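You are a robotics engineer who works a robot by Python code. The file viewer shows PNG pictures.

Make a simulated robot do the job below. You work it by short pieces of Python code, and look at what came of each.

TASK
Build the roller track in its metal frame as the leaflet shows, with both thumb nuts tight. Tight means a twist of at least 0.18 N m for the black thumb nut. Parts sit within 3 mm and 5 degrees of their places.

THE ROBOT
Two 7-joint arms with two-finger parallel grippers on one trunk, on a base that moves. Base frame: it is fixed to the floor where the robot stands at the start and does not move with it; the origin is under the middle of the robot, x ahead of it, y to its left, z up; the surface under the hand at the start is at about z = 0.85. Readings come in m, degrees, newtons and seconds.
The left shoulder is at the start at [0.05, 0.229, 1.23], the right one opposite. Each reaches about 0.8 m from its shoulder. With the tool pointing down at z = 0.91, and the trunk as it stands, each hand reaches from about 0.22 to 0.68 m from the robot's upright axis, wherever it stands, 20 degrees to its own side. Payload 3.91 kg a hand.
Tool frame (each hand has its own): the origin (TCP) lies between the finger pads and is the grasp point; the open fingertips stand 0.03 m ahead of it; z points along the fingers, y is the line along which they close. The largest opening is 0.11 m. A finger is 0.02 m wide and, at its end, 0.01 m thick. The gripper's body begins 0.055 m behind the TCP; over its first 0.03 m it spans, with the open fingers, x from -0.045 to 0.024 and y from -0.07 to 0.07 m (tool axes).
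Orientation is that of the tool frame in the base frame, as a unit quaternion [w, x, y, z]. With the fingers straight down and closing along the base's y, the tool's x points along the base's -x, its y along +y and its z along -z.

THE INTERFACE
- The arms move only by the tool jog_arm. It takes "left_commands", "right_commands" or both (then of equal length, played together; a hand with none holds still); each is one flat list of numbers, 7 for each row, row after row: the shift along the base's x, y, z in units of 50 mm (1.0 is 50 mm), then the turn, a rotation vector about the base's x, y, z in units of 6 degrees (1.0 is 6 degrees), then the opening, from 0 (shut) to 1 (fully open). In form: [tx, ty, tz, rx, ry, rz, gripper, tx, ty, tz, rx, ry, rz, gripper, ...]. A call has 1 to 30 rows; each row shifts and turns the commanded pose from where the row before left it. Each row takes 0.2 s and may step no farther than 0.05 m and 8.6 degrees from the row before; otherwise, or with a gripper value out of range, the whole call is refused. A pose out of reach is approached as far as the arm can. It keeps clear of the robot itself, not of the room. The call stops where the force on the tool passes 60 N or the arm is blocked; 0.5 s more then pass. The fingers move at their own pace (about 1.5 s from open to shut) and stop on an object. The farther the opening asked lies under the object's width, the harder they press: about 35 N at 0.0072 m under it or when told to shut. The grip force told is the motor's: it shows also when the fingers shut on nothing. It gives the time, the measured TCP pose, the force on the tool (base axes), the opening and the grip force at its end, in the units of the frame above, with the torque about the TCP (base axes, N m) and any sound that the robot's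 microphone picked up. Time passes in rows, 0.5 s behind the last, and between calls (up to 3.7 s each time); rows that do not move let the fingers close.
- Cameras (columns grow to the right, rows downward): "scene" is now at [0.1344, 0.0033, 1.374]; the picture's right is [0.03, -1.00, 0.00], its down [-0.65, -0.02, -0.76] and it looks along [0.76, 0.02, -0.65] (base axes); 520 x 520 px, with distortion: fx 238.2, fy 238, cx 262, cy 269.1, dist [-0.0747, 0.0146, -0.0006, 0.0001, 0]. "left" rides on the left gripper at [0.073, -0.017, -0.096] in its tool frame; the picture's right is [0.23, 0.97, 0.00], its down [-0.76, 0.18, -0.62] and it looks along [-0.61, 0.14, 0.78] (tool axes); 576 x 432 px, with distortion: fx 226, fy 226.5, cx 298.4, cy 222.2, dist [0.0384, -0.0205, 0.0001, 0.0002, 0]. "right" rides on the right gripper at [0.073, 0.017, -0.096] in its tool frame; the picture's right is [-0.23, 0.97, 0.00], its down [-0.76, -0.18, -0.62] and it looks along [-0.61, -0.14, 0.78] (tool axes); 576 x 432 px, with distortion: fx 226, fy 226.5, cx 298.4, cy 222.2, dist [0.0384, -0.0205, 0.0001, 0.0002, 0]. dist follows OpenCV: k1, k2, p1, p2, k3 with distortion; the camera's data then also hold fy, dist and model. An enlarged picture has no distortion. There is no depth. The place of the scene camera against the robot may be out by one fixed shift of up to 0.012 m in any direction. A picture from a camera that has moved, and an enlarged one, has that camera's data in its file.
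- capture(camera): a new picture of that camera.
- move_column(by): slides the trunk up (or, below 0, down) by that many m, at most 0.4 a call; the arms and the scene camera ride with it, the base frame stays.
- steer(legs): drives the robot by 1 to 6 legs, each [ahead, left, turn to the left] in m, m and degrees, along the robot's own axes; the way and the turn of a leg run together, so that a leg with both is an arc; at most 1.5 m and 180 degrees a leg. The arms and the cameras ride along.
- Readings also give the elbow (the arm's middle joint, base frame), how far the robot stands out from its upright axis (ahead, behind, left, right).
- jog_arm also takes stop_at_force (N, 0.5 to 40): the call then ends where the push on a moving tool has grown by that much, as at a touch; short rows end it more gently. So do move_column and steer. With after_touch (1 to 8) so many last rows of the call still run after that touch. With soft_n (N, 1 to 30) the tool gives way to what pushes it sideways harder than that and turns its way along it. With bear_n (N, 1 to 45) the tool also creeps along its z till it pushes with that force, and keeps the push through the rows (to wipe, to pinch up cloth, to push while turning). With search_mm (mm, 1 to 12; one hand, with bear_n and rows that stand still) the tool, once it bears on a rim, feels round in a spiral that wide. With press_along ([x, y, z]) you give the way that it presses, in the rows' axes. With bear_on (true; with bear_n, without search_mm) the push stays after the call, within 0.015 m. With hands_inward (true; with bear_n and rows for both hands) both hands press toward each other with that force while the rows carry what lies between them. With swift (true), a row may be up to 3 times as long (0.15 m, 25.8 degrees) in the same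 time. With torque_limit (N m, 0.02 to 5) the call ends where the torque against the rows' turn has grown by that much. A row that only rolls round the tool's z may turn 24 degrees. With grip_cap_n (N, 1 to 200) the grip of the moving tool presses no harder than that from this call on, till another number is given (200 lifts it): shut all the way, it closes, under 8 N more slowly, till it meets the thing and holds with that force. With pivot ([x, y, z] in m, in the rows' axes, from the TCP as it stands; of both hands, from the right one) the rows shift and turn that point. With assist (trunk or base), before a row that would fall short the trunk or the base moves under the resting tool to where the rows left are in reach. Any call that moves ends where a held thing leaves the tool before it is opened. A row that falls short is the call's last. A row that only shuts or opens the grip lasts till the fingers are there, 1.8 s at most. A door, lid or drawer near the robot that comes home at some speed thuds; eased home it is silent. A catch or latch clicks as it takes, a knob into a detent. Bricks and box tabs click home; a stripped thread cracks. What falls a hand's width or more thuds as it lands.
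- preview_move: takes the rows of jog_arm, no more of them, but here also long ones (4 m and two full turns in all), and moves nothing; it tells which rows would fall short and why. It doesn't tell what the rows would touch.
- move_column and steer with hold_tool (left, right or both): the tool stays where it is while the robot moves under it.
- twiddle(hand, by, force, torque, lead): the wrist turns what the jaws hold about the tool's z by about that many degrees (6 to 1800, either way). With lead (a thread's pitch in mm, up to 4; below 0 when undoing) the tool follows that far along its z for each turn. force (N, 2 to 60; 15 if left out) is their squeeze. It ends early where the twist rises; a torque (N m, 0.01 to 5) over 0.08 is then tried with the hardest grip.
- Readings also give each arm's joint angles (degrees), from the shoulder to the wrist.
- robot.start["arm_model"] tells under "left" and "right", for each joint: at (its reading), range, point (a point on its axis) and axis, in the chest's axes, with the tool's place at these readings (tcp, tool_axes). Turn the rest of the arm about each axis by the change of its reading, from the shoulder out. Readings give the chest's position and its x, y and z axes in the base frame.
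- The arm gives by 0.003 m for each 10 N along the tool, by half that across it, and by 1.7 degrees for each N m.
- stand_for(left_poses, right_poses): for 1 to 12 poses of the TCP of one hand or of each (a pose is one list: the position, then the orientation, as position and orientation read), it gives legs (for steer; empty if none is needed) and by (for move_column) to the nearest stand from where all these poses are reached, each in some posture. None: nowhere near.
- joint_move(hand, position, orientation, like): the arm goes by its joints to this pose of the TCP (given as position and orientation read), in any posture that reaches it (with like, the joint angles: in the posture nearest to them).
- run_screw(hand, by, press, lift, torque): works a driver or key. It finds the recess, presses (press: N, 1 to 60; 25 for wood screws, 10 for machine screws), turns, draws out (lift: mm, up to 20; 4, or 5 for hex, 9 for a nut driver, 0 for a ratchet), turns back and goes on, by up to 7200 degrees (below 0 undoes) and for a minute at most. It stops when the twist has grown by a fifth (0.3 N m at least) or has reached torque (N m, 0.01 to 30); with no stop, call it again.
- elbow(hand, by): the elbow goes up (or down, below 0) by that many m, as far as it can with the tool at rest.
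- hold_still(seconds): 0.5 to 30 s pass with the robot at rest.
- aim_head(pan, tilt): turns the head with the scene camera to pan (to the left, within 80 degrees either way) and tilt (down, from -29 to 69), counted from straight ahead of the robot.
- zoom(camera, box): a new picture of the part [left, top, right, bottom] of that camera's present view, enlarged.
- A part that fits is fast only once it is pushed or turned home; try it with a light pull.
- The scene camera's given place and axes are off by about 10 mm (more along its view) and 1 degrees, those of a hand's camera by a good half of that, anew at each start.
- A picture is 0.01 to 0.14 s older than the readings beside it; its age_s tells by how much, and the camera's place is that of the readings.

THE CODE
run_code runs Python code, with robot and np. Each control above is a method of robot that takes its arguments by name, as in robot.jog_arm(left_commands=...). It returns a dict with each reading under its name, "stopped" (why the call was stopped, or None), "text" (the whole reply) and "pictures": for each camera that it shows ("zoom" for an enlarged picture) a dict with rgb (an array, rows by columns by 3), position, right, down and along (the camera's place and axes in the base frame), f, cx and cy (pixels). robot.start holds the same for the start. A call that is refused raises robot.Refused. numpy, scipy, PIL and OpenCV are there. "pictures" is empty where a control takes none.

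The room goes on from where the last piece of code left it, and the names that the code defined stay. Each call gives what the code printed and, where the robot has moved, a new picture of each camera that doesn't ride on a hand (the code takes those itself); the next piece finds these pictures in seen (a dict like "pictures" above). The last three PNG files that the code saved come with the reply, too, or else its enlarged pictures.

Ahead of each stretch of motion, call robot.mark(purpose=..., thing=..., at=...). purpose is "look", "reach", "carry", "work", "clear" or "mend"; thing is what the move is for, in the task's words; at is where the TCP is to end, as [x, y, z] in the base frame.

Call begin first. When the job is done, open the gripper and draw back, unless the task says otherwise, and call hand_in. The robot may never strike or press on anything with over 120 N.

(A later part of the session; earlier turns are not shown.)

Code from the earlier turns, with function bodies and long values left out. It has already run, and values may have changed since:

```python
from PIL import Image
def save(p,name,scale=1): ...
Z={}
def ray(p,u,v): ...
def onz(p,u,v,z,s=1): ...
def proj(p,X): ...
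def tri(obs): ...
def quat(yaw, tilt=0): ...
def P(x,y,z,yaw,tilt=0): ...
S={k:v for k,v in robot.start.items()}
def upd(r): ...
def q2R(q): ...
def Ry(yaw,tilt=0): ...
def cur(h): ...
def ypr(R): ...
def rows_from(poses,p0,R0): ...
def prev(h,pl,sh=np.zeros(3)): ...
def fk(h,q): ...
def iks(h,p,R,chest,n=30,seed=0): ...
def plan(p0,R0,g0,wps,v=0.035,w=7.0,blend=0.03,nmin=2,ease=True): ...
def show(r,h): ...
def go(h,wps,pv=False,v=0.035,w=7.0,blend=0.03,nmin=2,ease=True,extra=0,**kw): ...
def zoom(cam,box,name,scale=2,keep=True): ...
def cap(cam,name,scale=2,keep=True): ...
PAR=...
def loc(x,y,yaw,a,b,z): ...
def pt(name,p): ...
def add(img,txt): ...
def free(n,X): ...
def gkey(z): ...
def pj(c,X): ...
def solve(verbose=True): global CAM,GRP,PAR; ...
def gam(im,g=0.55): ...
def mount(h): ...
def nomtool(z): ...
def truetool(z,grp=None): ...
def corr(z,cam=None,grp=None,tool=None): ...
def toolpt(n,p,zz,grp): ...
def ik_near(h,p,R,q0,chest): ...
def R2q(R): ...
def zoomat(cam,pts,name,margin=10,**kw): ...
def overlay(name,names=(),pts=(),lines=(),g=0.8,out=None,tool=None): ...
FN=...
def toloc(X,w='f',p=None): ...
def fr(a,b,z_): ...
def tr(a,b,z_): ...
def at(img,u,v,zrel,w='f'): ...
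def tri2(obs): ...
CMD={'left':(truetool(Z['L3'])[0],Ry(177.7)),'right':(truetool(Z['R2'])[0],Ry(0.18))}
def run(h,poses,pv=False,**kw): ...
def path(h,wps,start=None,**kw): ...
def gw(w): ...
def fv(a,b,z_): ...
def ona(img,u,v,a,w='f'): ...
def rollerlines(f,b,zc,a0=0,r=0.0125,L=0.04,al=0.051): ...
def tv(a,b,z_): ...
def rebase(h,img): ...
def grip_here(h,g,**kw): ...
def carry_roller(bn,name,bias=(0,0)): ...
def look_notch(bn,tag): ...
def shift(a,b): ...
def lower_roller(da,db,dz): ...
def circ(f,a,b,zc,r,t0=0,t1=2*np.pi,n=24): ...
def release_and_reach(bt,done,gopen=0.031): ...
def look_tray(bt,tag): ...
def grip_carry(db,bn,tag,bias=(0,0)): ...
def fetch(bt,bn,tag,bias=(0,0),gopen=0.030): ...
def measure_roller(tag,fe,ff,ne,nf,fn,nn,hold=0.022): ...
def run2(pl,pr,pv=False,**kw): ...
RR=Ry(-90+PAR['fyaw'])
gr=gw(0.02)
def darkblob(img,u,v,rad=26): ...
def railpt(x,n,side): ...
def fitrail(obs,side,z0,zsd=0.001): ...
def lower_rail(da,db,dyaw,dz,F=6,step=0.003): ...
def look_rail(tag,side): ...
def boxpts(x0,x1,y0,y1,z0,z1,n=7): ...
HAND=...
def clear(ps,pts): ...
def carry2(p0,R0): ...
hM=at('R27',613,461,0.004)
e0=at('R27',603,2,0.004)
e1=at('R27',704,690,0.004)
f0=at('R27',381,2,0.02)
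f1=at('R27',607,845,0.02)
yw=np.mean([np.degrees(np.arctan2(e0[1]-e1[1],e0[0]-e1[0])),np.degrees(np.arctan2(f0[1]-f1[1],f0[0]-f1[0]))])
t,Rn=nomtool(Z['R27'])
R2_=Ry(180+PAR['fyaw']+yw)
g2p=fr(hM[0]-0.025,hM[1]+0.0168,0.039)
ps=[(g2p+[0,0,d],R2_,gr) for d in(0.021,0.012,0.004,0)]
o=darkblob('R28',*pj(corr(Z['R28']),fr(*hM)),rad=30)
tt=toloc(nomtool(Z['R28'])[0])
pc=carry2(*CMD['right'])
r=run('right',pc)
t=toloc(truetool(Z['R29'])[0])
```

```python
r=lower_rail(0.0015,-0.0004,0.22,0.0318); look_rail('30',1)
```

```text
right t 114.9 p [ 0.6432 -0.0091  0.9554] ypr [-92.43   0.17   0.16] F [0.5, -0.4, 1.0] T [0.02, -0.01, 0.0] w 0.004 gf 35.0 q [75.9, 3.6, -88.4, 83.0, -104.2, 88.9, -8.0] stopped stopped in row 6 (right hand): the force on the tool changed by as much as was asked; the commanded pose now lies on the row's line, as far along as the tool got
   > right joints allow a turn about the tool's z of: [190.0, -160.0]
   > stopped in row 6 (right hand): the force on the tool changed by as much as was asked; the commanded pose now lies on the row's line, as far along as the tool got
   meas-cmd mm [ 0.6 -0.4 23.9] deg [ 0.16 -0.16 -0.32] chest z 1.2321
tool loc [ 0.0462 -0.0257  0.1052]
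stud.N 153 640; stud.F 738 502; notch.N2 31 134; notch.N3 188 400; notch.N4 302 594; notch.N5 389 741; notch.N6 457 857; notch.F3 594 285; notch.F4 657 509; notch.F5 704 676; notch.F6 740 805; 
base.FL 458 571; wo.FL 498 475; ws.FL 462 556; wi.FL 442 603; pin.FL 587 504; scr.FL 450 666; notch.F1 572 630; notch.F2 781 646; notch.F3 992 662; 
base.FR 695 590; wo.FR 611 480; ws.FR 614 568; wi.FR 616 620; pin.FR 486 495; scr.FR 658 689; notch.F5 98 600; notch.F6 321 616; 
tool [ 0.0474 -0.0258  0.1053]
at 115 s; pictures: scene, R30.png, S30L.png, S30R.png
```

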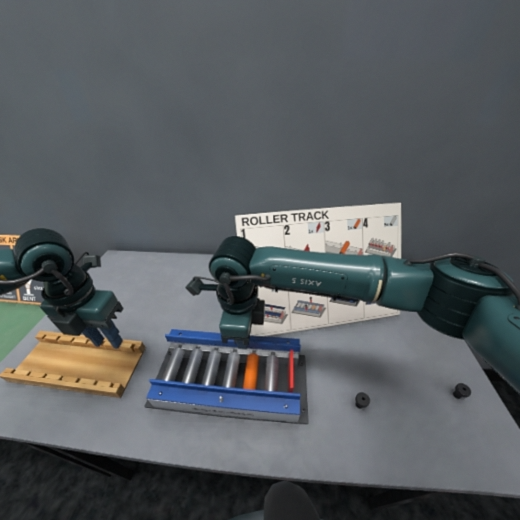

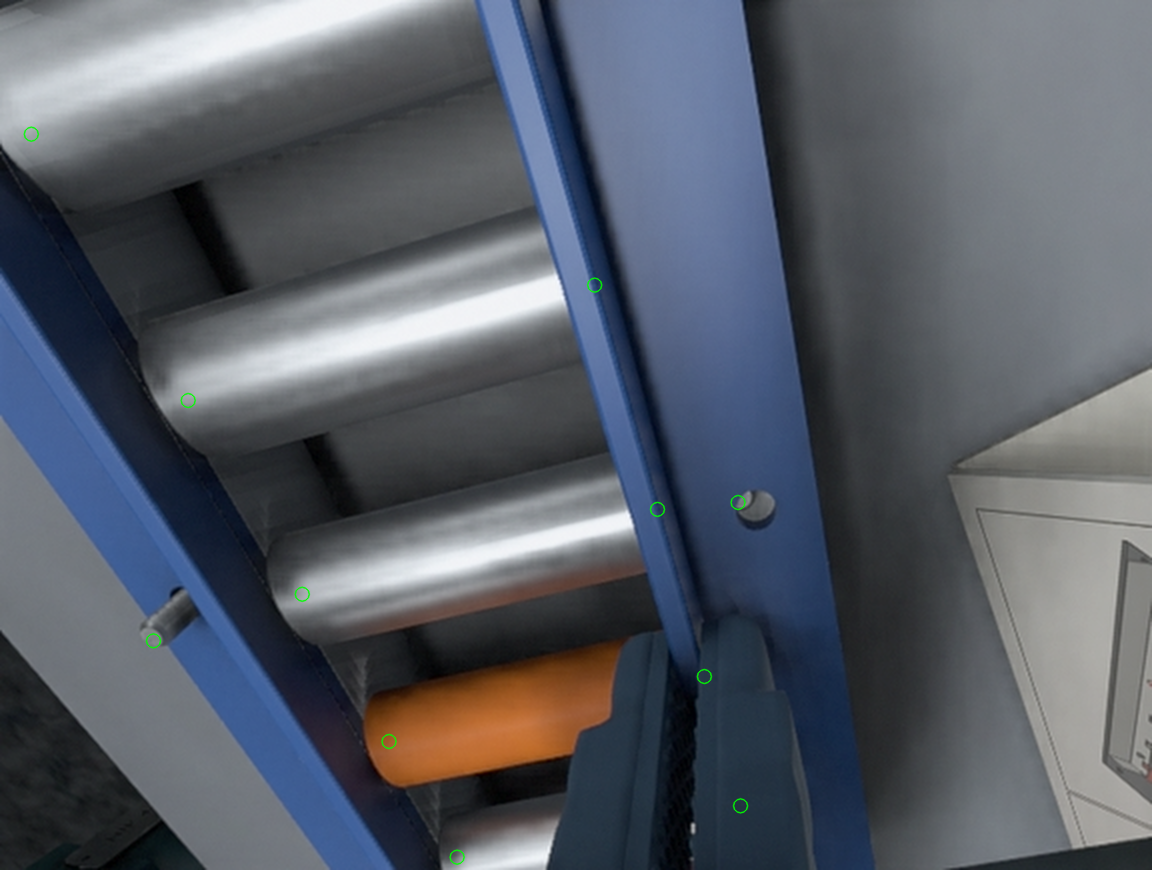

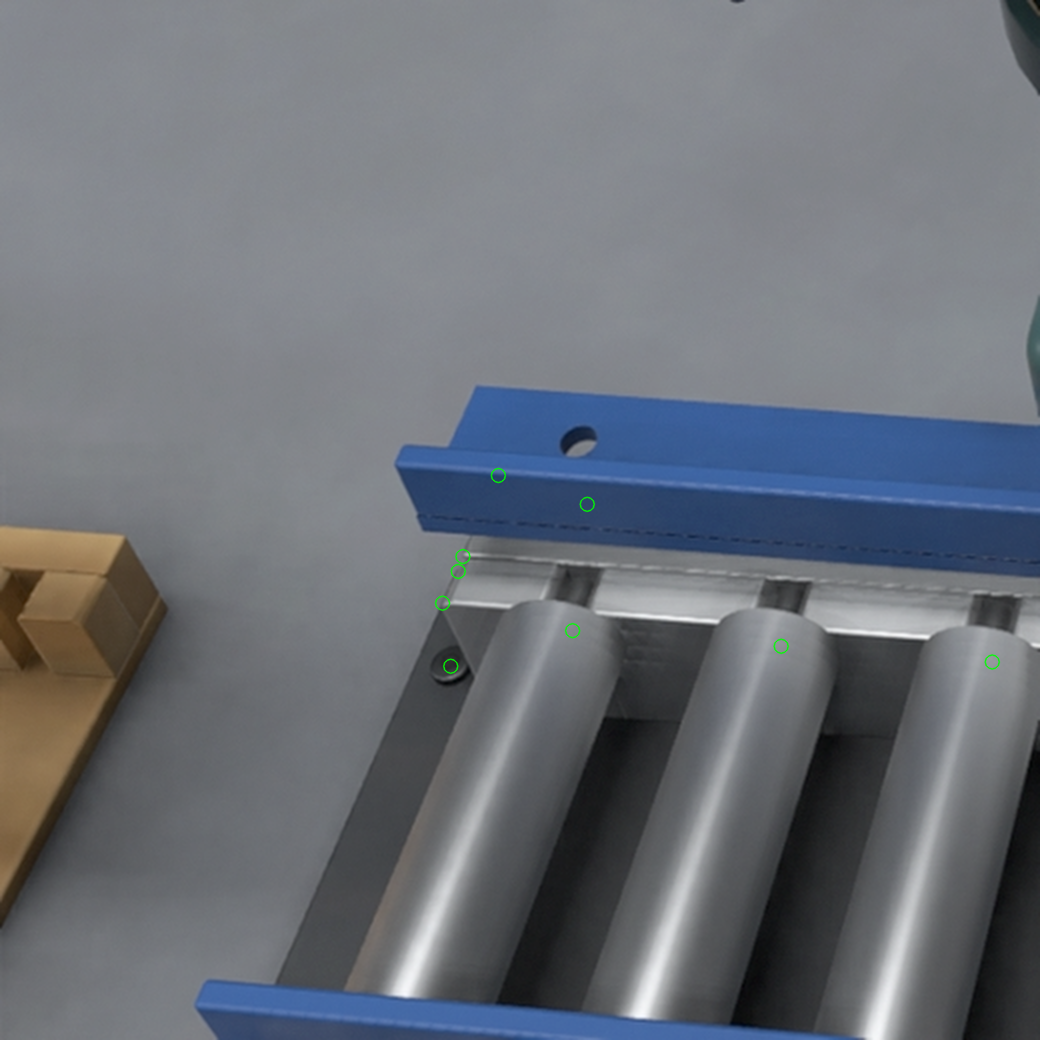

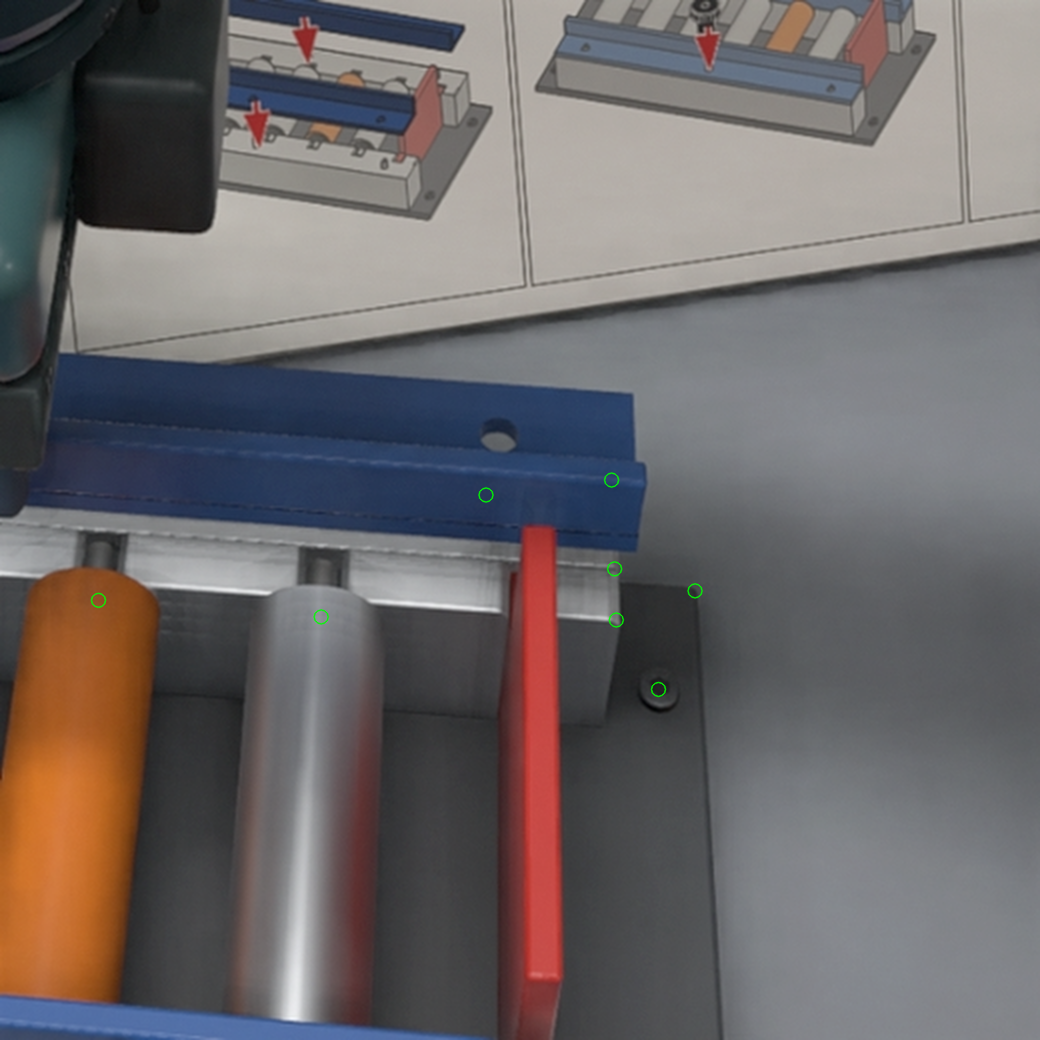

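```python
zoomat('right',[fr(0.0608+a,b,0.066) for a in(-0.02,0.02) for b in(-0.02,0.02)],'R30b',margin=3); 
def hcirc(a,b,z_,r,n=32):
    Q=[fr(a+r*np.cos(t),b+r*np.sin(t),z_) for t in np.linspace(0,2*np.pi,n+1)]; return list(zip(Q[:-1],Q[1:]))
add('R30','stud.N 151 638'); solve(False)
overlay('R30b',FN,lines=hcirc(0.0608,0,PAR['zs'],0.0024))
zoomat('left',[fr(a,b,z_) for a in(0.075,0.03) for b in(0.02,0.17) for z_ in(0.0,0.09)],'L30',margin=3); overlay('L30',FN)
```

```text
stud.F 599 453; notch.F4 365 473; 
base.NL 173 754; base.FL 428 184; wo.NL 265 849; wo.FL 606 250; ws.NL 296 795; ws.FL 542 364; wi.NL 314 764; wi.FL 510 420; pin.NL 376 858; pin.FL 711 364; scr.NL 232 702; scr.FL 412 323; notch.N1 394 769; notch.N2 535 802; notch.N3 670 833; notch.N4 798 862; notch.F1 603 443; notch.F2 775 495; notch.F3 937 543; notch.F4 1089 589;
at 115 s; pictures: R30b.png, L30.png
```

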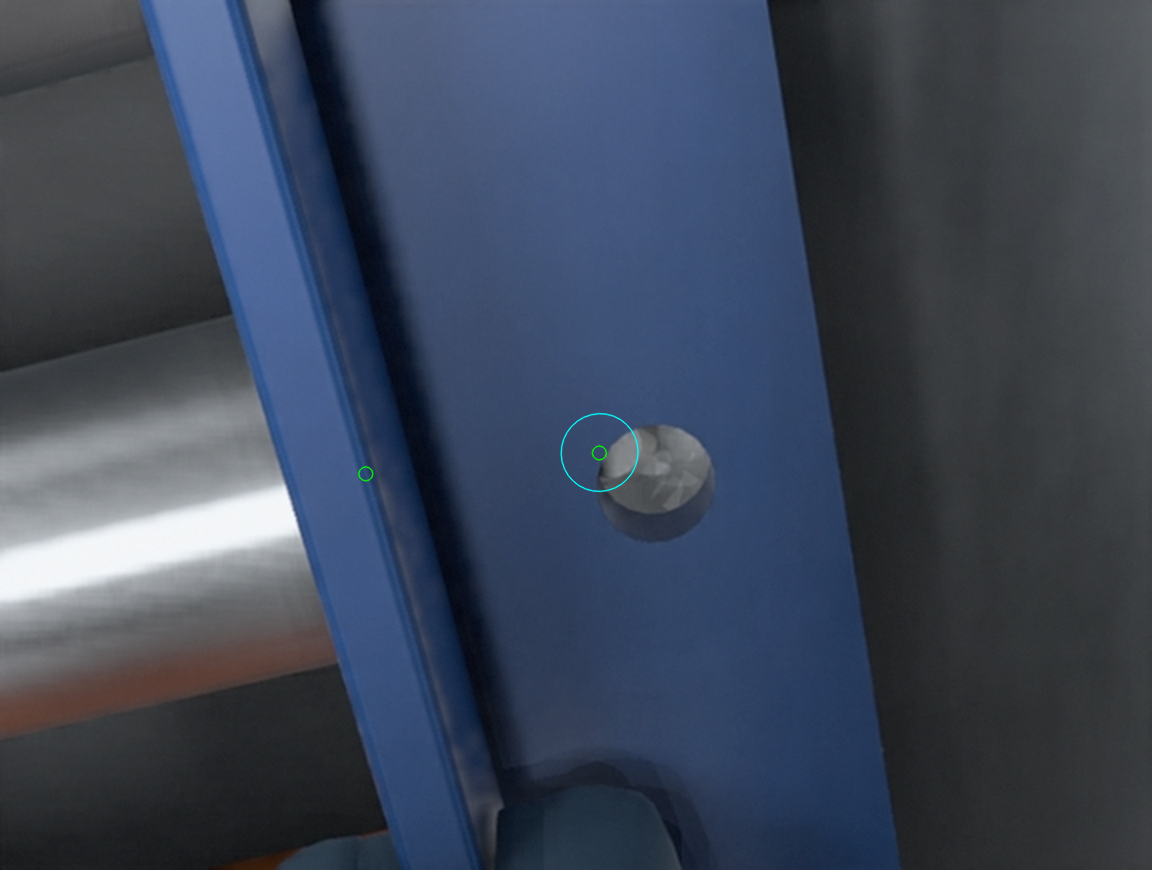

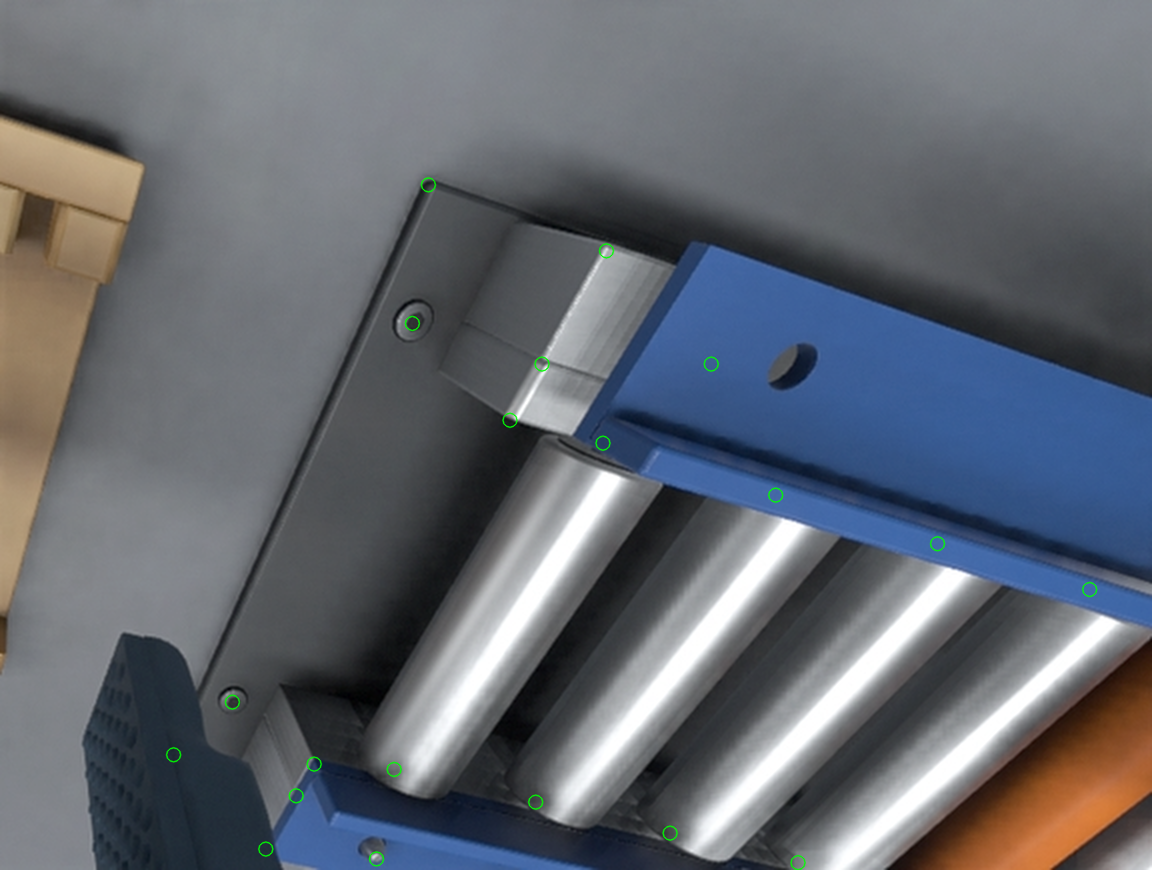

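```python
add('R30b','stud.F 601 441')
add('L30','base.FL 429 183;wo.FL 607 249;ws.FL 542 362;wi.FL 510 418;scr.FL 413 320;scr.NL 233 699;pin.NL 377 857')
add('S30L','wi.FL 442 603;ws.FL 462 556;scr.FL 450 666'); add('S30R','scr.FR 658 689;wi.FR 618 620')
solve(False); t=toloc(truetool(Z['R30'])[0]); print('tool',t)
x=fitrail([('S30L','hL',579,442),('S30R','hR',499,435),('R30b','hM',657,483),('L30','hL',793,366),('L30','foL',711,246),('L30','tiL',641,474),
 ('S30L','foL',477,386),('S30L','tiL',395,463),('S30L','toL',404,446),('S30L','biL',423,531),('S30R','foR',633,394),('S30R','toR',645,464),('S30R','biR',637,551)],1,t[2]-0.0374)
print(at('R30b',657,483,x[2])-at('R30b',601,441,PAR['zs']))
```

```text
tool [ 0.0472 -0.0268  0.1054]
pos [ 0.0638 -0.0015  0.0682] rot deg [ 0.3061  0.7453 -0.0619] sd [0.0668 0.0811 0.1942]
[('S30L', 'hL', [-0.0, -1.1]), ('S30R', 'hR', [1.4, 0.1]), ('R30b', 'hM', [-0.0, -0.2]), ('L30', 'hL', [-0.5, 0.2]), ('L30', 'foL', [-0.5, 0.8]), ('L30', 'tiL', [-2.7, -1.0]), ('S30L', 'foL', [0.3, 0.6]), ('S30L', 'tiL', [-0.3, 2.1]), ('S30L', 'toL', [0.1, -0.4]), ('S30L', 'biL', [-0.4, -3.4]), ('S30R', 'foR', [-0.2, 1.2]), ('S30R', 'toR', [1.7, 0.4]), ('S30R', 'biR', [-0.4, -1.8])]
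holes [array([0.064 , 0.1185, 0.0688]), array([ 0.0638, -0.0015,  0.0682]), array([ 0.0637, -0.1215,  0.0675])]
[ 0.003  -0.0015  0.0052]
at 115 s; pictures: none, as the robot has not moved
```

```python
p0,R0=CMD['right']
robot.mark(purpose="mend",thing="far rail",at=[float(v) for v in fr(0.044,-0.025,0.0845)])
r=run('right',[(p0+fv(-0.0015,0.0007,0),R0,0),(p0+fv(-0.0028,0.0014,-0.0004),R0,0)])
zoomat('right',[fr(0.0608+a,b,0.066) for a in(-0.02,0.02) for b in(-0.02,0.02)],'R31b',margin=3); overlay('R31b',FN,lines=hcirc(0.0608,0,PAR['zs'],0.0024))
print(toloc(nomtool(Z['R31b'])[0]))
```

```text
right t 115.5 p [ 0.6408 -0.0094  0.9564] ypr [-92.43   0.17   0.16] F [1.0, 0.3, -0.1] T [-0.02, 0.0, 0.0] w 0.004 gf 34.8 q [75.8, 3.4, -88.5, 83.5, -104.3, 88.9, -7.3] stopped None
   > right joints allow a turn about the tool's z of: [190.0, -160.0]
   meas-cmd mm [ 0.3 -1.8  1.4] deg [ 0.16 -0.16 -0.32] chest z 1.2321
stud.F 600 462; notch.F4 359 484; 
[ 0.0432 -0.0252  0.1063]
at 116 s; pictures: scene, R31b.png
```

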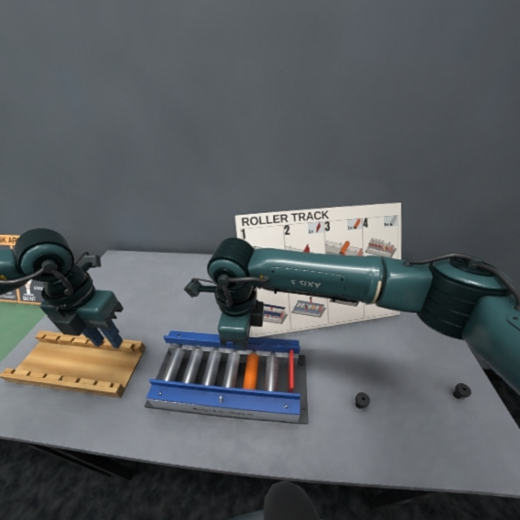

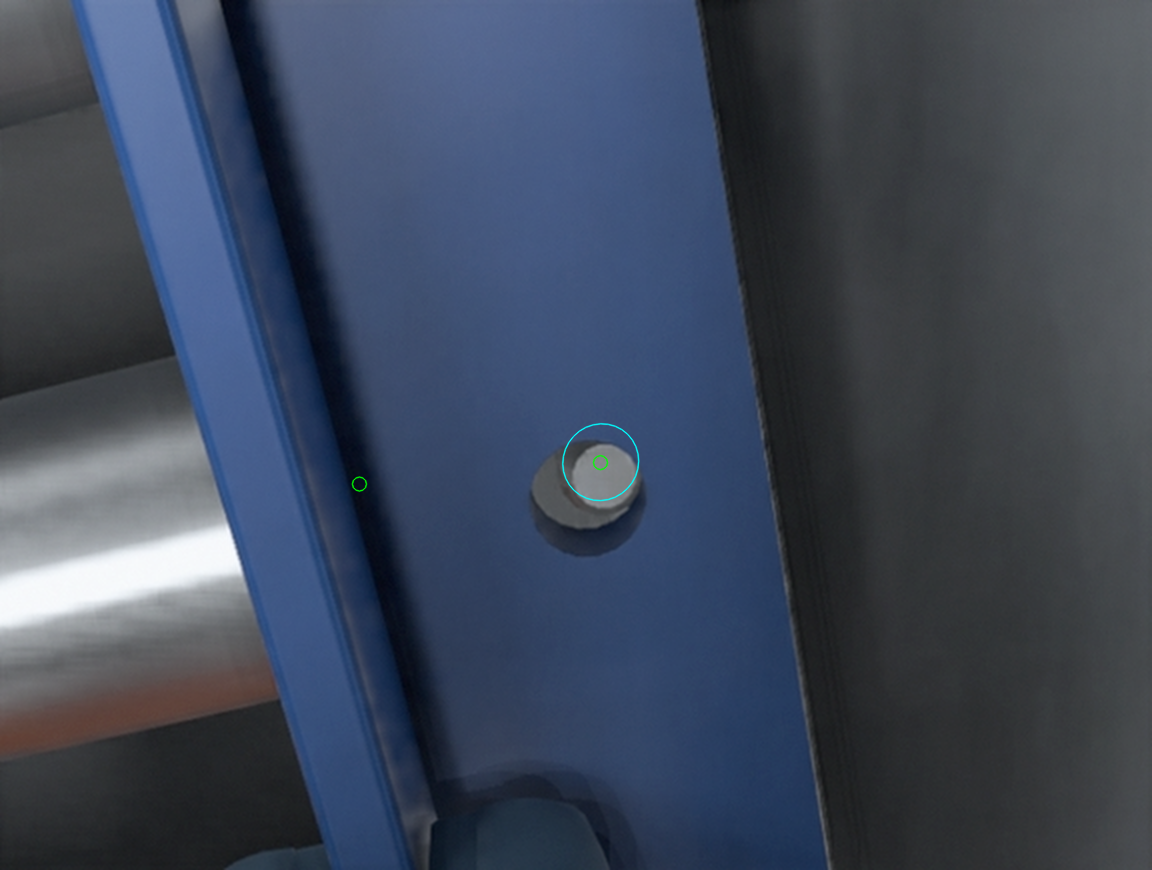

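```python
d=at('R31b',589,498,0.069)-at('R31b',604,476,PAR['zs']); print(d)
robot.mark(purpose="carry",thing="far rail",at=[float(v) for v in fr(0.044,-0.025,0.0845)])
r=lower_rail(-0.3*d[0],-0.7*d[1],0.0,0.0225,F=8,step=0.0025); look_rail('32',1)
```

```text
[-0.001  0.001  0.006]
right t 117.8 p [ 0.6406 -0.0075  0.9362] ypr [-92.43   0.     0.16] F [-0.1, -0.2, 4.9] T [-0.11, 0.05, 0.0] w 0.004 gf 35.2 q [74.1, 3.0, -89.9, 82.0, -105.7, 87.1, -8.0] stopped None
   > right joints allow a turn about the tool's z of: [200.0, -160.0]
   meas-cmd mm [-0.1  0.8  3.7] deg [-0.   -0.16 -0.32] chest z 1.2322
tool loc [ 0.0435 -0.0243  0.086 ]
stud.N 119 689; stud.F 763 540; notch.N3 155 425; notch.N4 284 632; notch.N5 380 785; notch.F3 603 299; notch.F4 671 541; notch.F5 720 717; notch.F6 757 850; 
base.FL 459 571; wo.FL 499 475; ws.FL 464 556; wi.FL 443 602; pin.FL 588 504; scr.FL 452 665; notch.F1 573 630; notch.F2 782 645; notch.F3 993 661; 
base.FR 697 597; wo.FR 613 485; ws.FR 616 575; wi.FR 617 626; pin.FR 486 500; scr.FR 660 696; notch.F5 94 606; notch.F6 319 623; 
tool [ 0.0436 -0.0249  0.0866]
at 118 s; pictures: scene, R32.png, S32L.png, S32R.png
```

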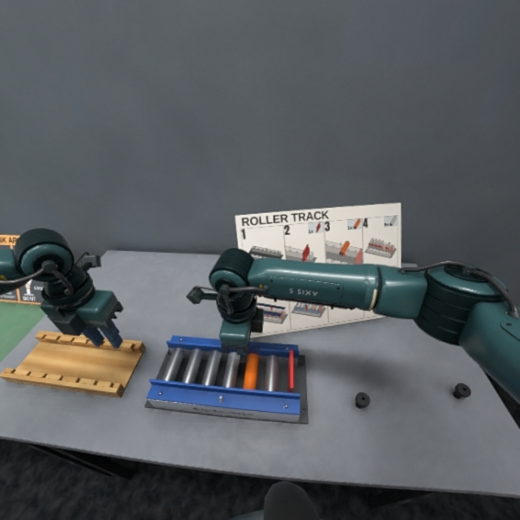

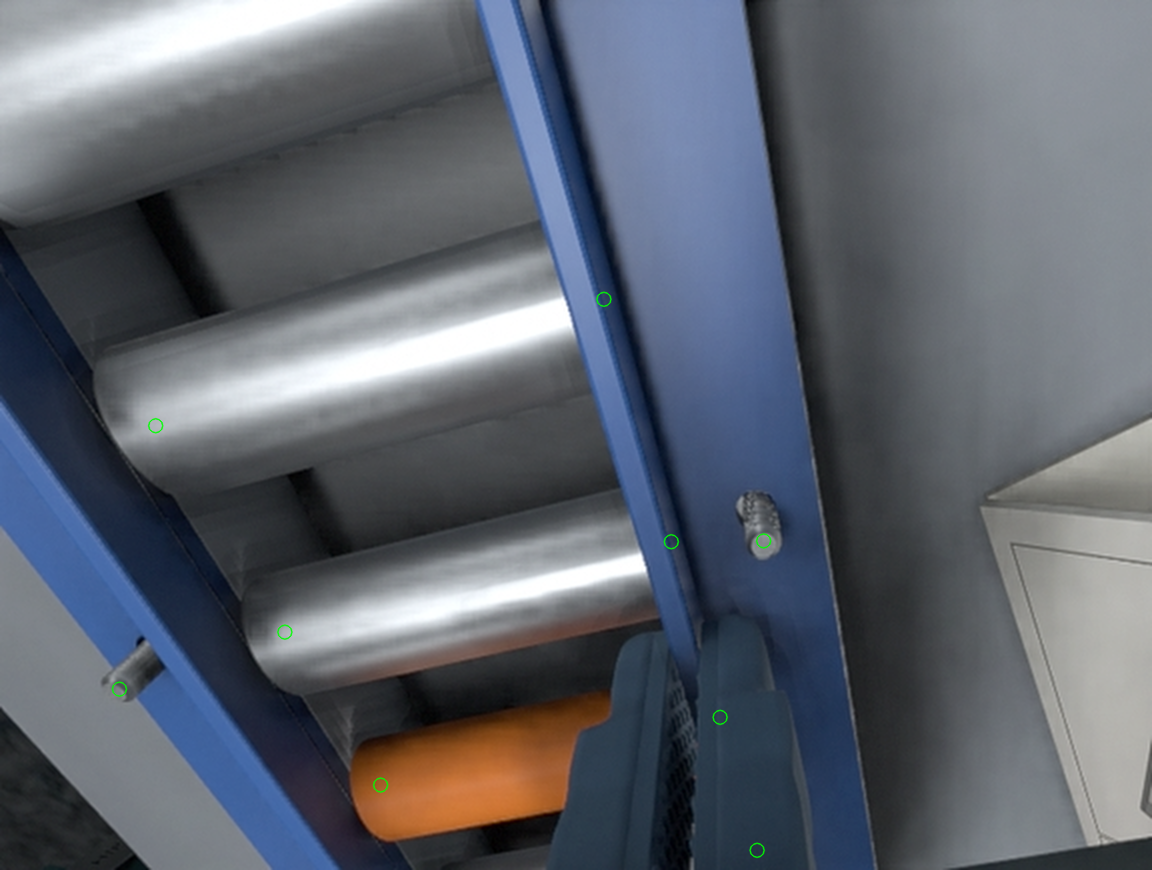

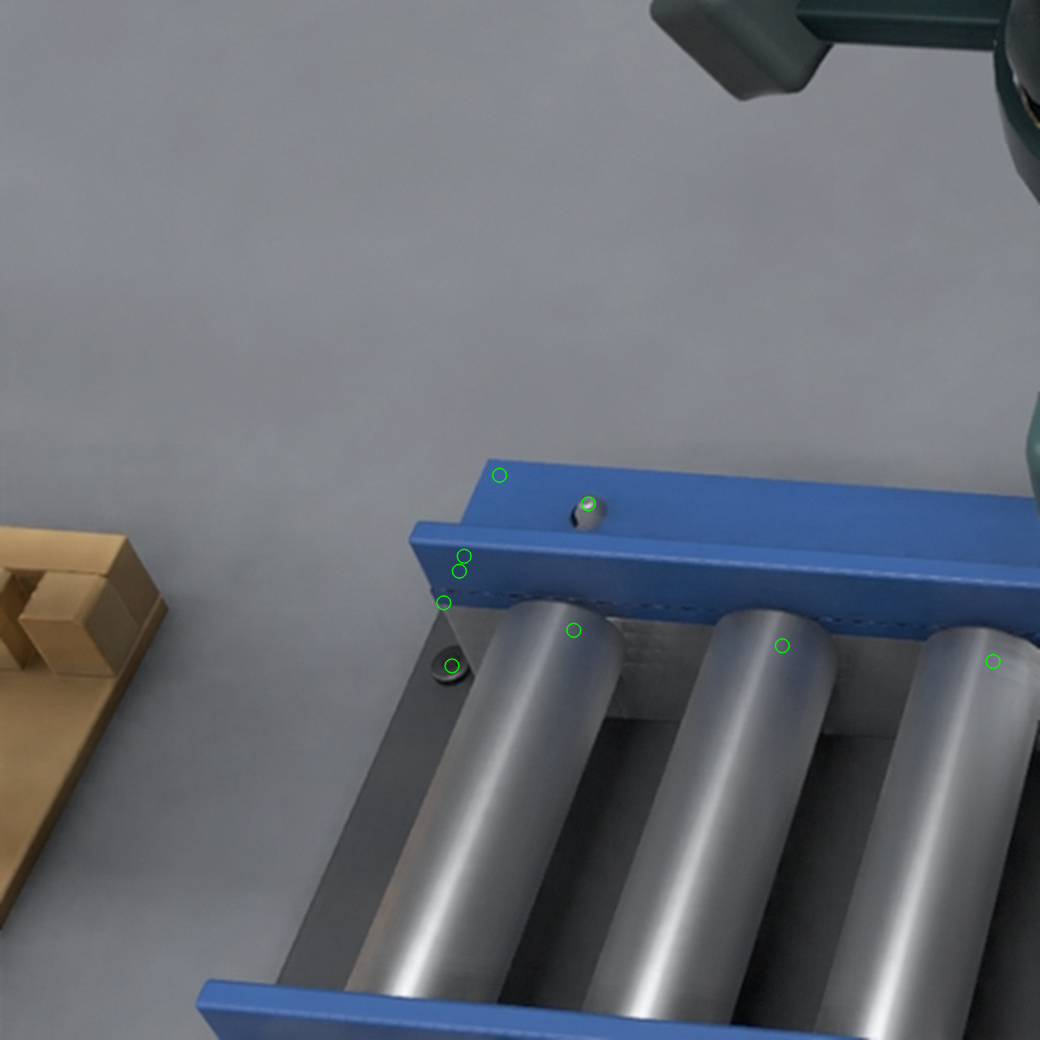

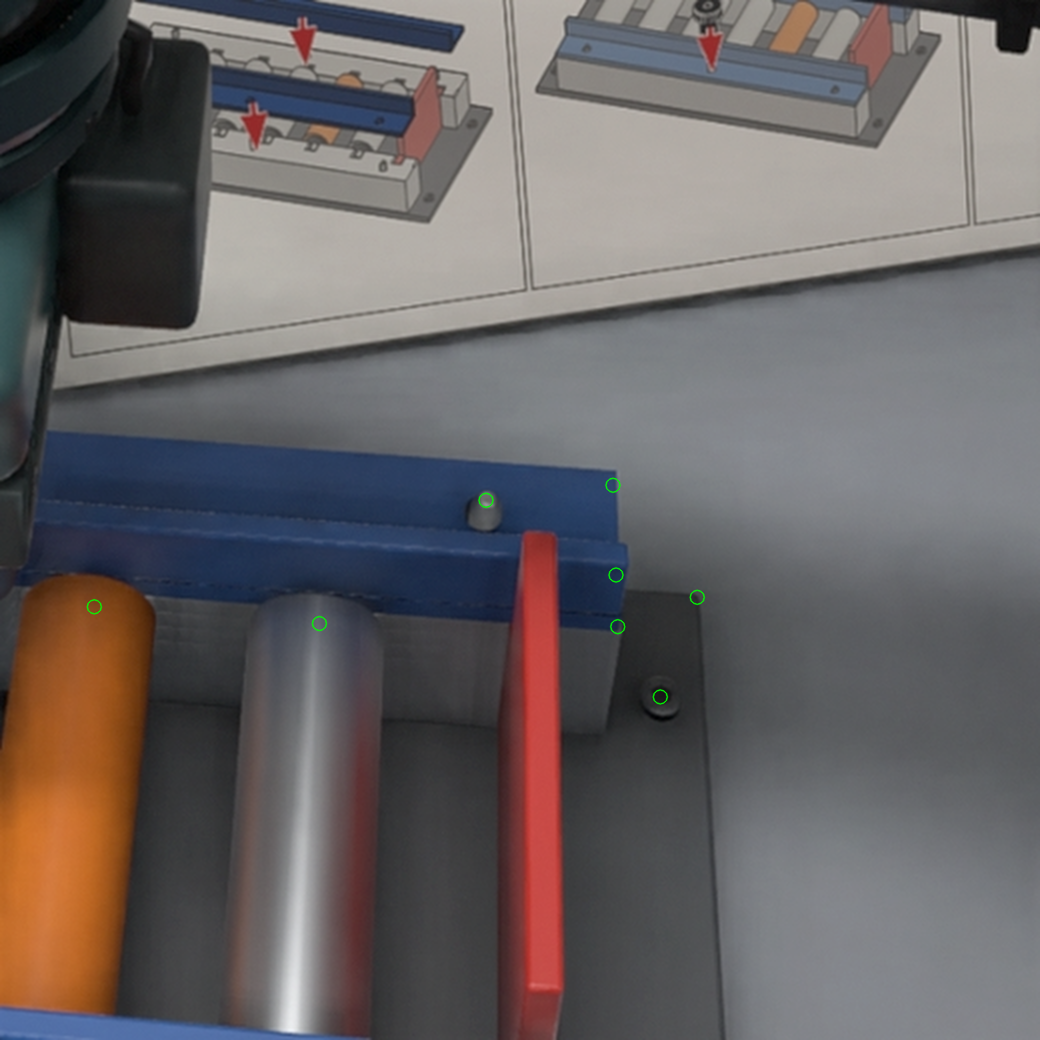

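```python
zoomat('left',[fr(a,b,z_) for a in(0.075,0.03) for b in(0.10,0.16) for z_ in(0.03,0.07)],'L32',margin=3)
x0=np.array([0.0608,0,PAR['zw']+0.004,0,0,0])
ed=[('foL','fbL'),('fbL','toL'),('toL','tiL'),('tiL','biL'),('foL','foR'),('tiL','tiR'),('biL','biR'),('tiR','biR'),('toR','tiR'),('foR','fbR')]
ln=[(railpt(x0,a,1),railpt(x0,b,1)) for a,b in ed]
overlay('L32',FN); overlay('S32L',lines=ln,out='o1'); overlay('S32R',lines=ln,out='o2')
```

```text
base.FL 116 48; wo.FL 457 173; ws.FL 334 391; wi.FL 272 498; pin.FL 658 390; scr.FL 85 313; notch.F1 451 543; notch.F2 782 642; notch.F3 1093 735;
at 118 s; pictures: L32.png, o1.png, o2.png
```

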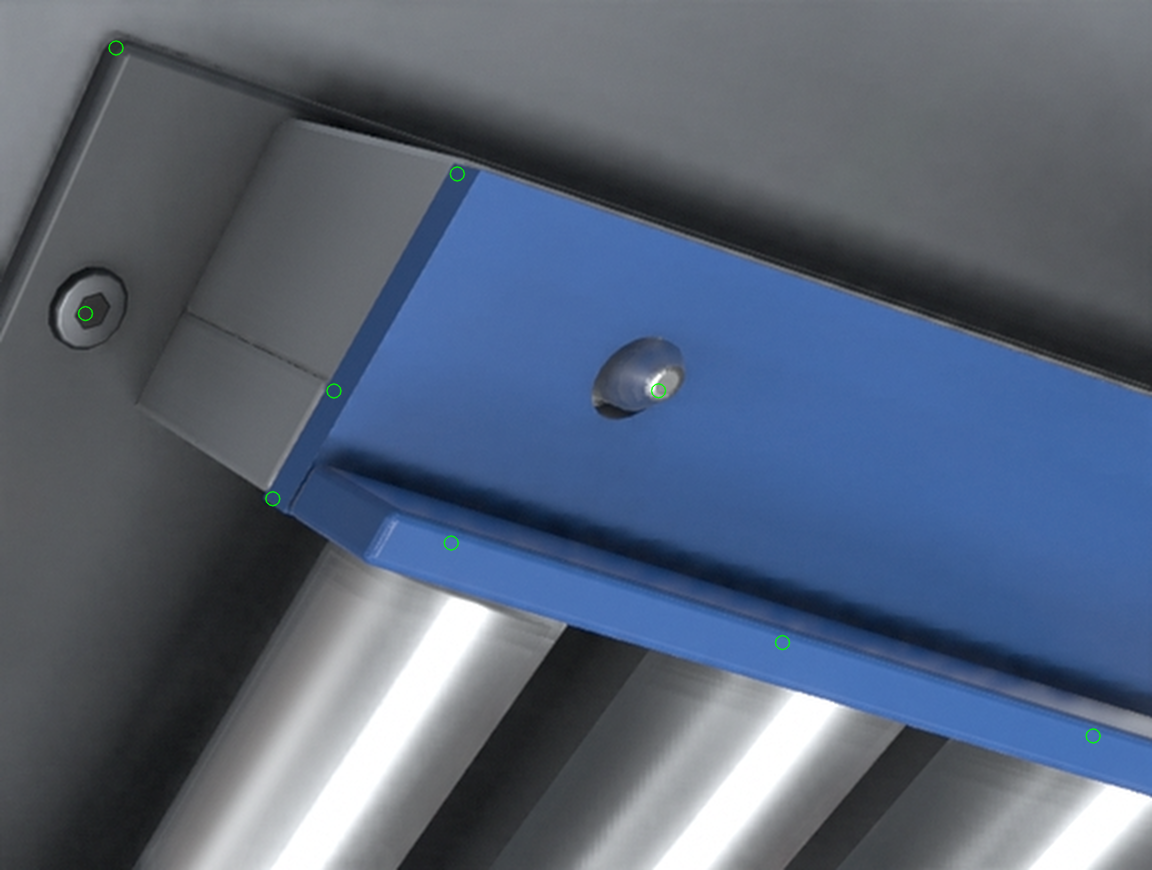

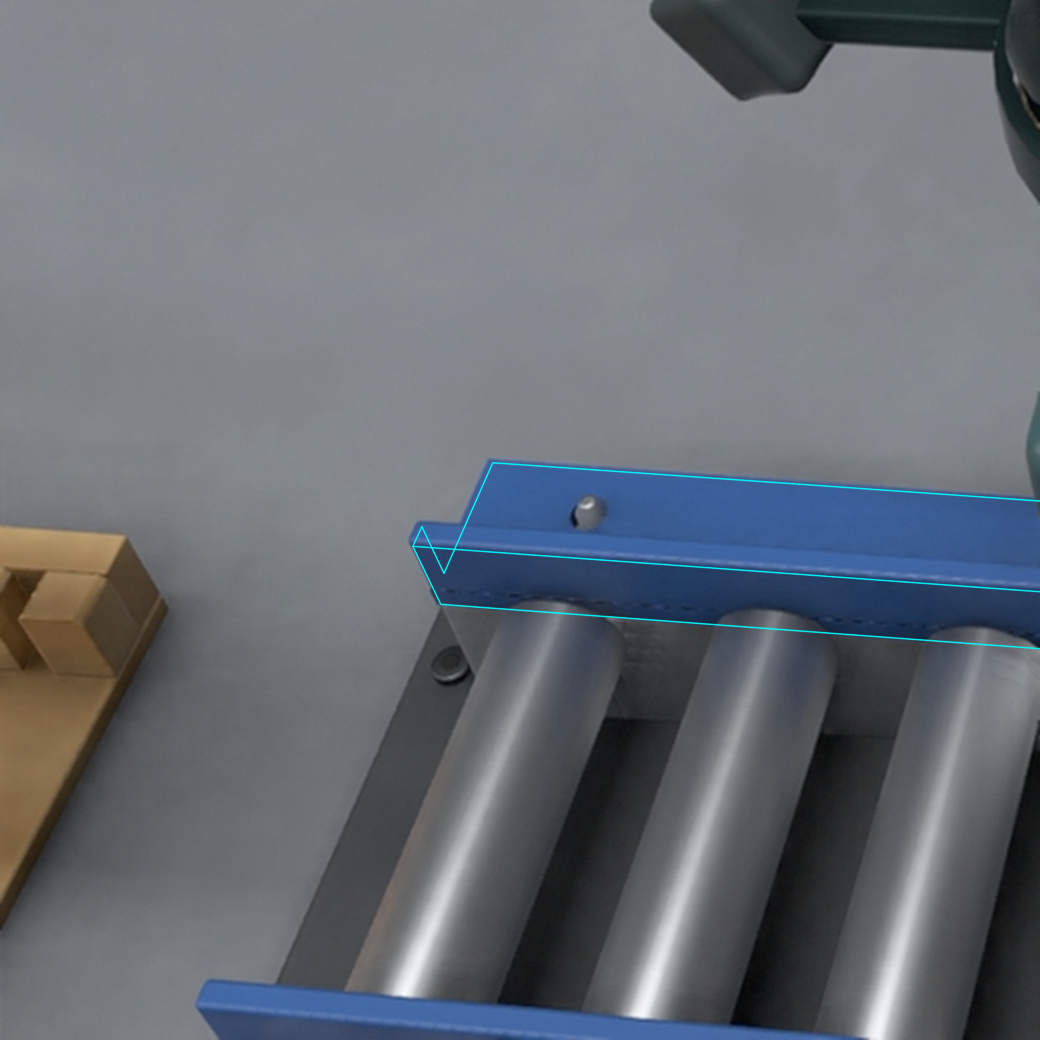

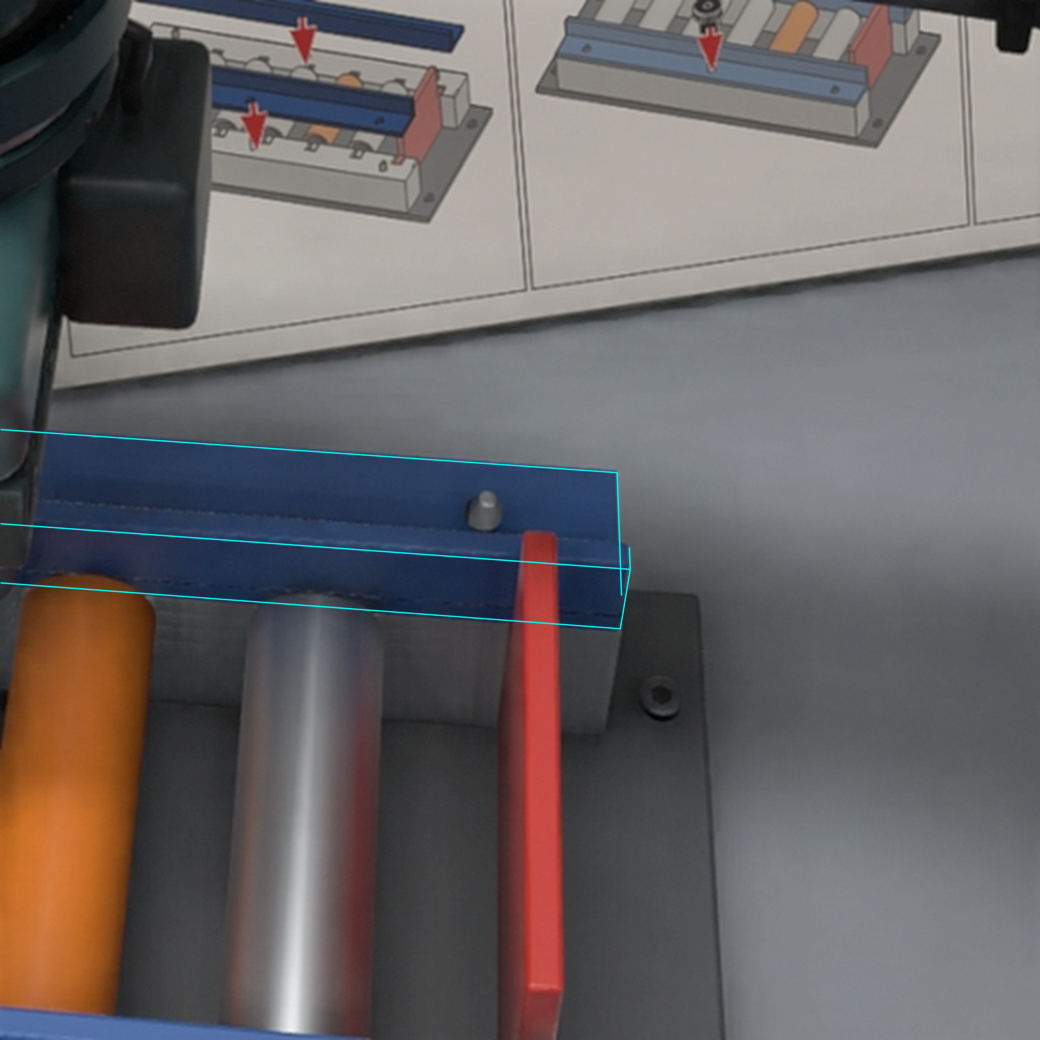

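```python
CMD['right']=(nomtool(Z['R32'])[0]+[0,0,-0.0015],Ry(-92.4)); p0,R0=CMD['right']
gn=gw(0.04); n1=toloc(pt('nut1',PAR)); gp=fr(n1[0],n1[1],0.0508); print(n1)
ps=[(p0,R0,gw(0.016))]+path('right',[(p0+[0,0,0.022],R0,gr)],start=(p0,R0,gw(0.016)),v=0.012,ease=False)
ps+=path('right',[(p0+[0,0,0.06],R0,gn),(fr(-0.01,-0.20,0.14),RR,gn),(gp+[0,0,0.07],RR,gn),(gp+[0,0,0.03],RR,gn)],start=ps[-1],v=0.04,blend=0.025)
ps+=[(gp+[0,0,d],RR,gn) for d in(0.021,0.012,0.005,0)]
print(len(ps),clear(ps,HAND),min(toloc(p)[2]-0.03 for p,_,_ in ps if -0.16<toloc(p)[1]<-0.1)); run('right',ps,pv=True)
robot.mark(purpose="clear",thing="far rail",at=[float(v) for v in ps[2][0]])
robot.mark(purpose="reach",thing="thumb nut",at=[float(v) for v in gp])
r=run('right',ps)
def look_hand(name,g=0.6):
    z_=zoom('right',[215,110,375,230],name,keep=False); t,R=truetool(z_)
    overlay(name,pts=[t+R.apply([0,0,0.0215])],g=g); print('tool',toloc(t))
look_hand('R33')
```

```text
[-0.0302 -0.2708  0.0293]
18 (np.float64(0.054157549881387546), 0) 0.11196999594810633
18 rows every row is in reach
right t 122.4 p [ 0.5568 -0.2508  0.8986] ypr [-92.43   0.     0.16] F [-0.3, -0.8, 0.1] T [0.0, 0.02, -0.02] w 0.0398 gf 0.0 q [65.5, 51.0, -92.1, 123.2, -114.9, 81.1, -12.9] stopped None
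   > right joints allow a turn about the tool's z of: [210.0, -160.0]
   meas-cmd mm [-0.1 -0.  -2.4] deg [-0.   -0.16 -0.1 ] chest z 1.2321

tool [-0.0303 -0.2709  0.049 ]
at 122 s; pictures: scene, R33.png
```

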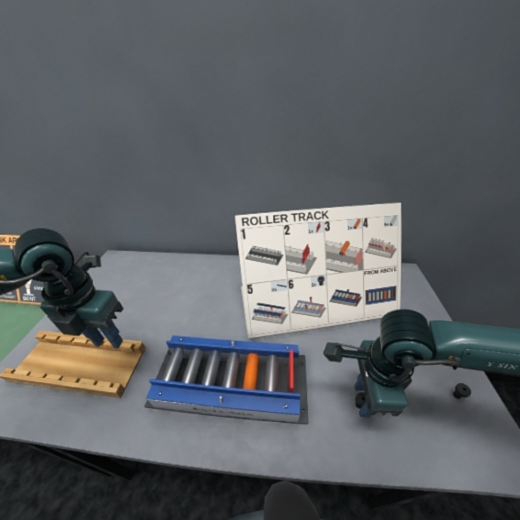

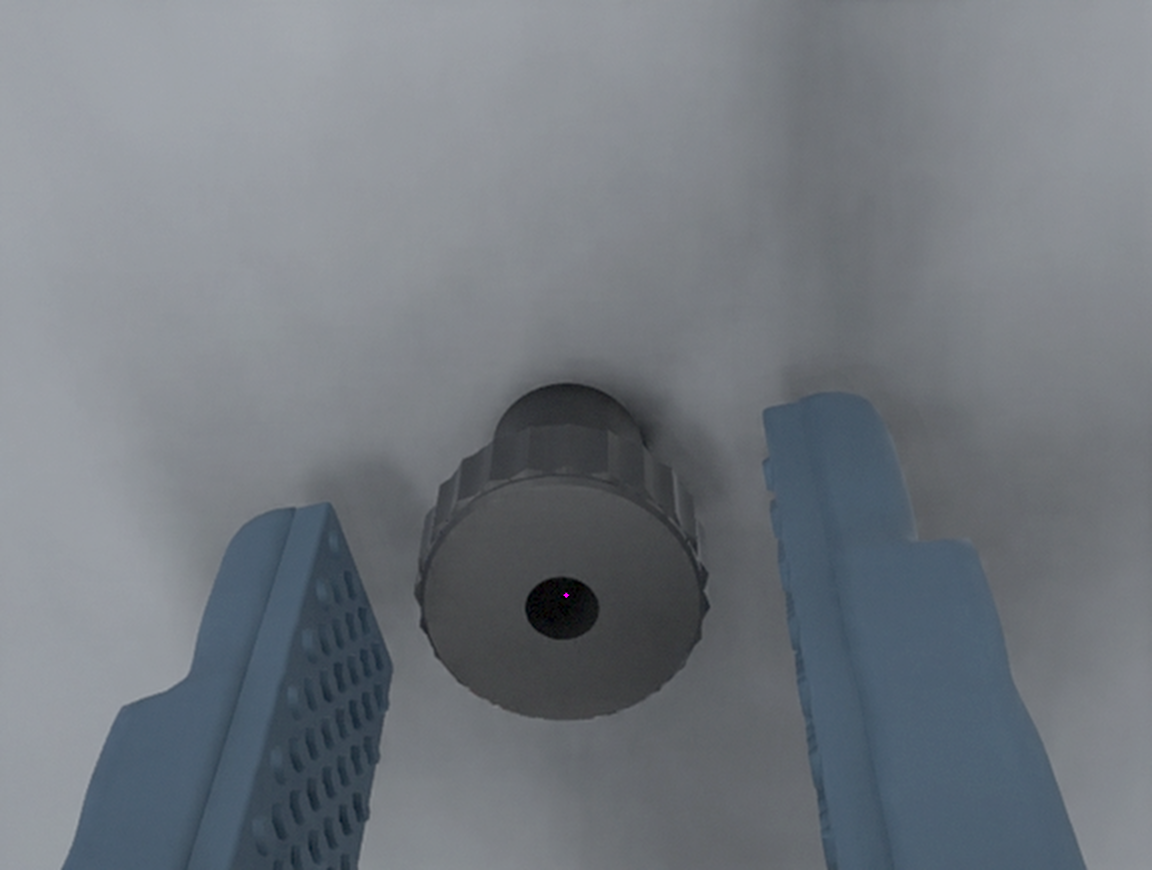

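```python
def intool(img,u,v,zt):
    zz=Z[img]; c=corr(zz); t,R=truetool(zz); s=zz['s']; o,d=ray(c,(u+.5)/s-.5,(v+.5)/s-.5); o=R.inv().apply(o-t); d=R.inv().apply(d); return o+d*(zt-o[2])/d[2]
for zt_ in(0.0187,0.0197,0.0207): print(intool('R33',562,608,zt_),[np.round(intool('R33',u,v,zt_)[:2]*1000,1) for u,v in[(415,590),(711,603),(526,607),(599,608)]])
print('collar',[np.round(intool('R33',u,v,0.049)[:2]*1000,1) for u,v in[(496,440),(567,383),(641,432)]])
zoomat('left',[fr(-0.0608+a,b,z_) for a in(-0.005,0.005) for b in(-0.005,0.005) for z_ in(0.047,0.064)],'Lstud',margin=1)
ln=[(fr(-0.0608+0.002,0.0022,z_),fr(-0.0608+0.0035,0.004,z_)) for z_ in np.arange(0.048,0.063,0.002)]
overlay('Lstud',lines=ln)
im=Image.open('Lstud.png'); c=pj(corr(Z['Lstud']),fr(-0.0608,0,0.055)); im.crop((int(c[0]-150),int(c[1]-120),int(c[0]+150),int(c[1]+120))).resize((1200,960),Image.LANCZOS).save('Lstud.png')
c=pj(corr(Z['R26']),fr(0.0608,0,0.053)); Image.open('L19.png').crop((920,280,1080,390)).resize((1120,770),Image.LANCZOS).save('stud2.png')
print([np.round(pj(corr(Z['L19']),fr(0.0608,0.003,z_))) for z_ in(0.0436,0.0528,0.0628)])
```

```text
[ 0.0004 -0.0002  0.0187] [array([  5.2, -12.6]), array([-2.1, 13. ]), array([ 1.2, -3.3]), array([-0.4,  3.1])]
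[-0.0002 -0.0004  0.0197] [array([  4.6, -12.9]), array([-2.8, 12.9]), array([ 0.6, -3.5]), array([-1. ,  2.9])]
[-0.0008 -0.0006  0.0207] [array([  4.1, -13.1]), array([-3.4, 12.9]), array([ 0. , -3.7]), array([-1.6,  2.8])]
collar [array([ 3.6, -7.2]), array([8. , 1.5]), array([1. , 7.7])]

[array([939., 312.]), array([974., 327.]), array([1018.,  346.])]
at 122 s; pictures: Lstud.png, stud2.png
```

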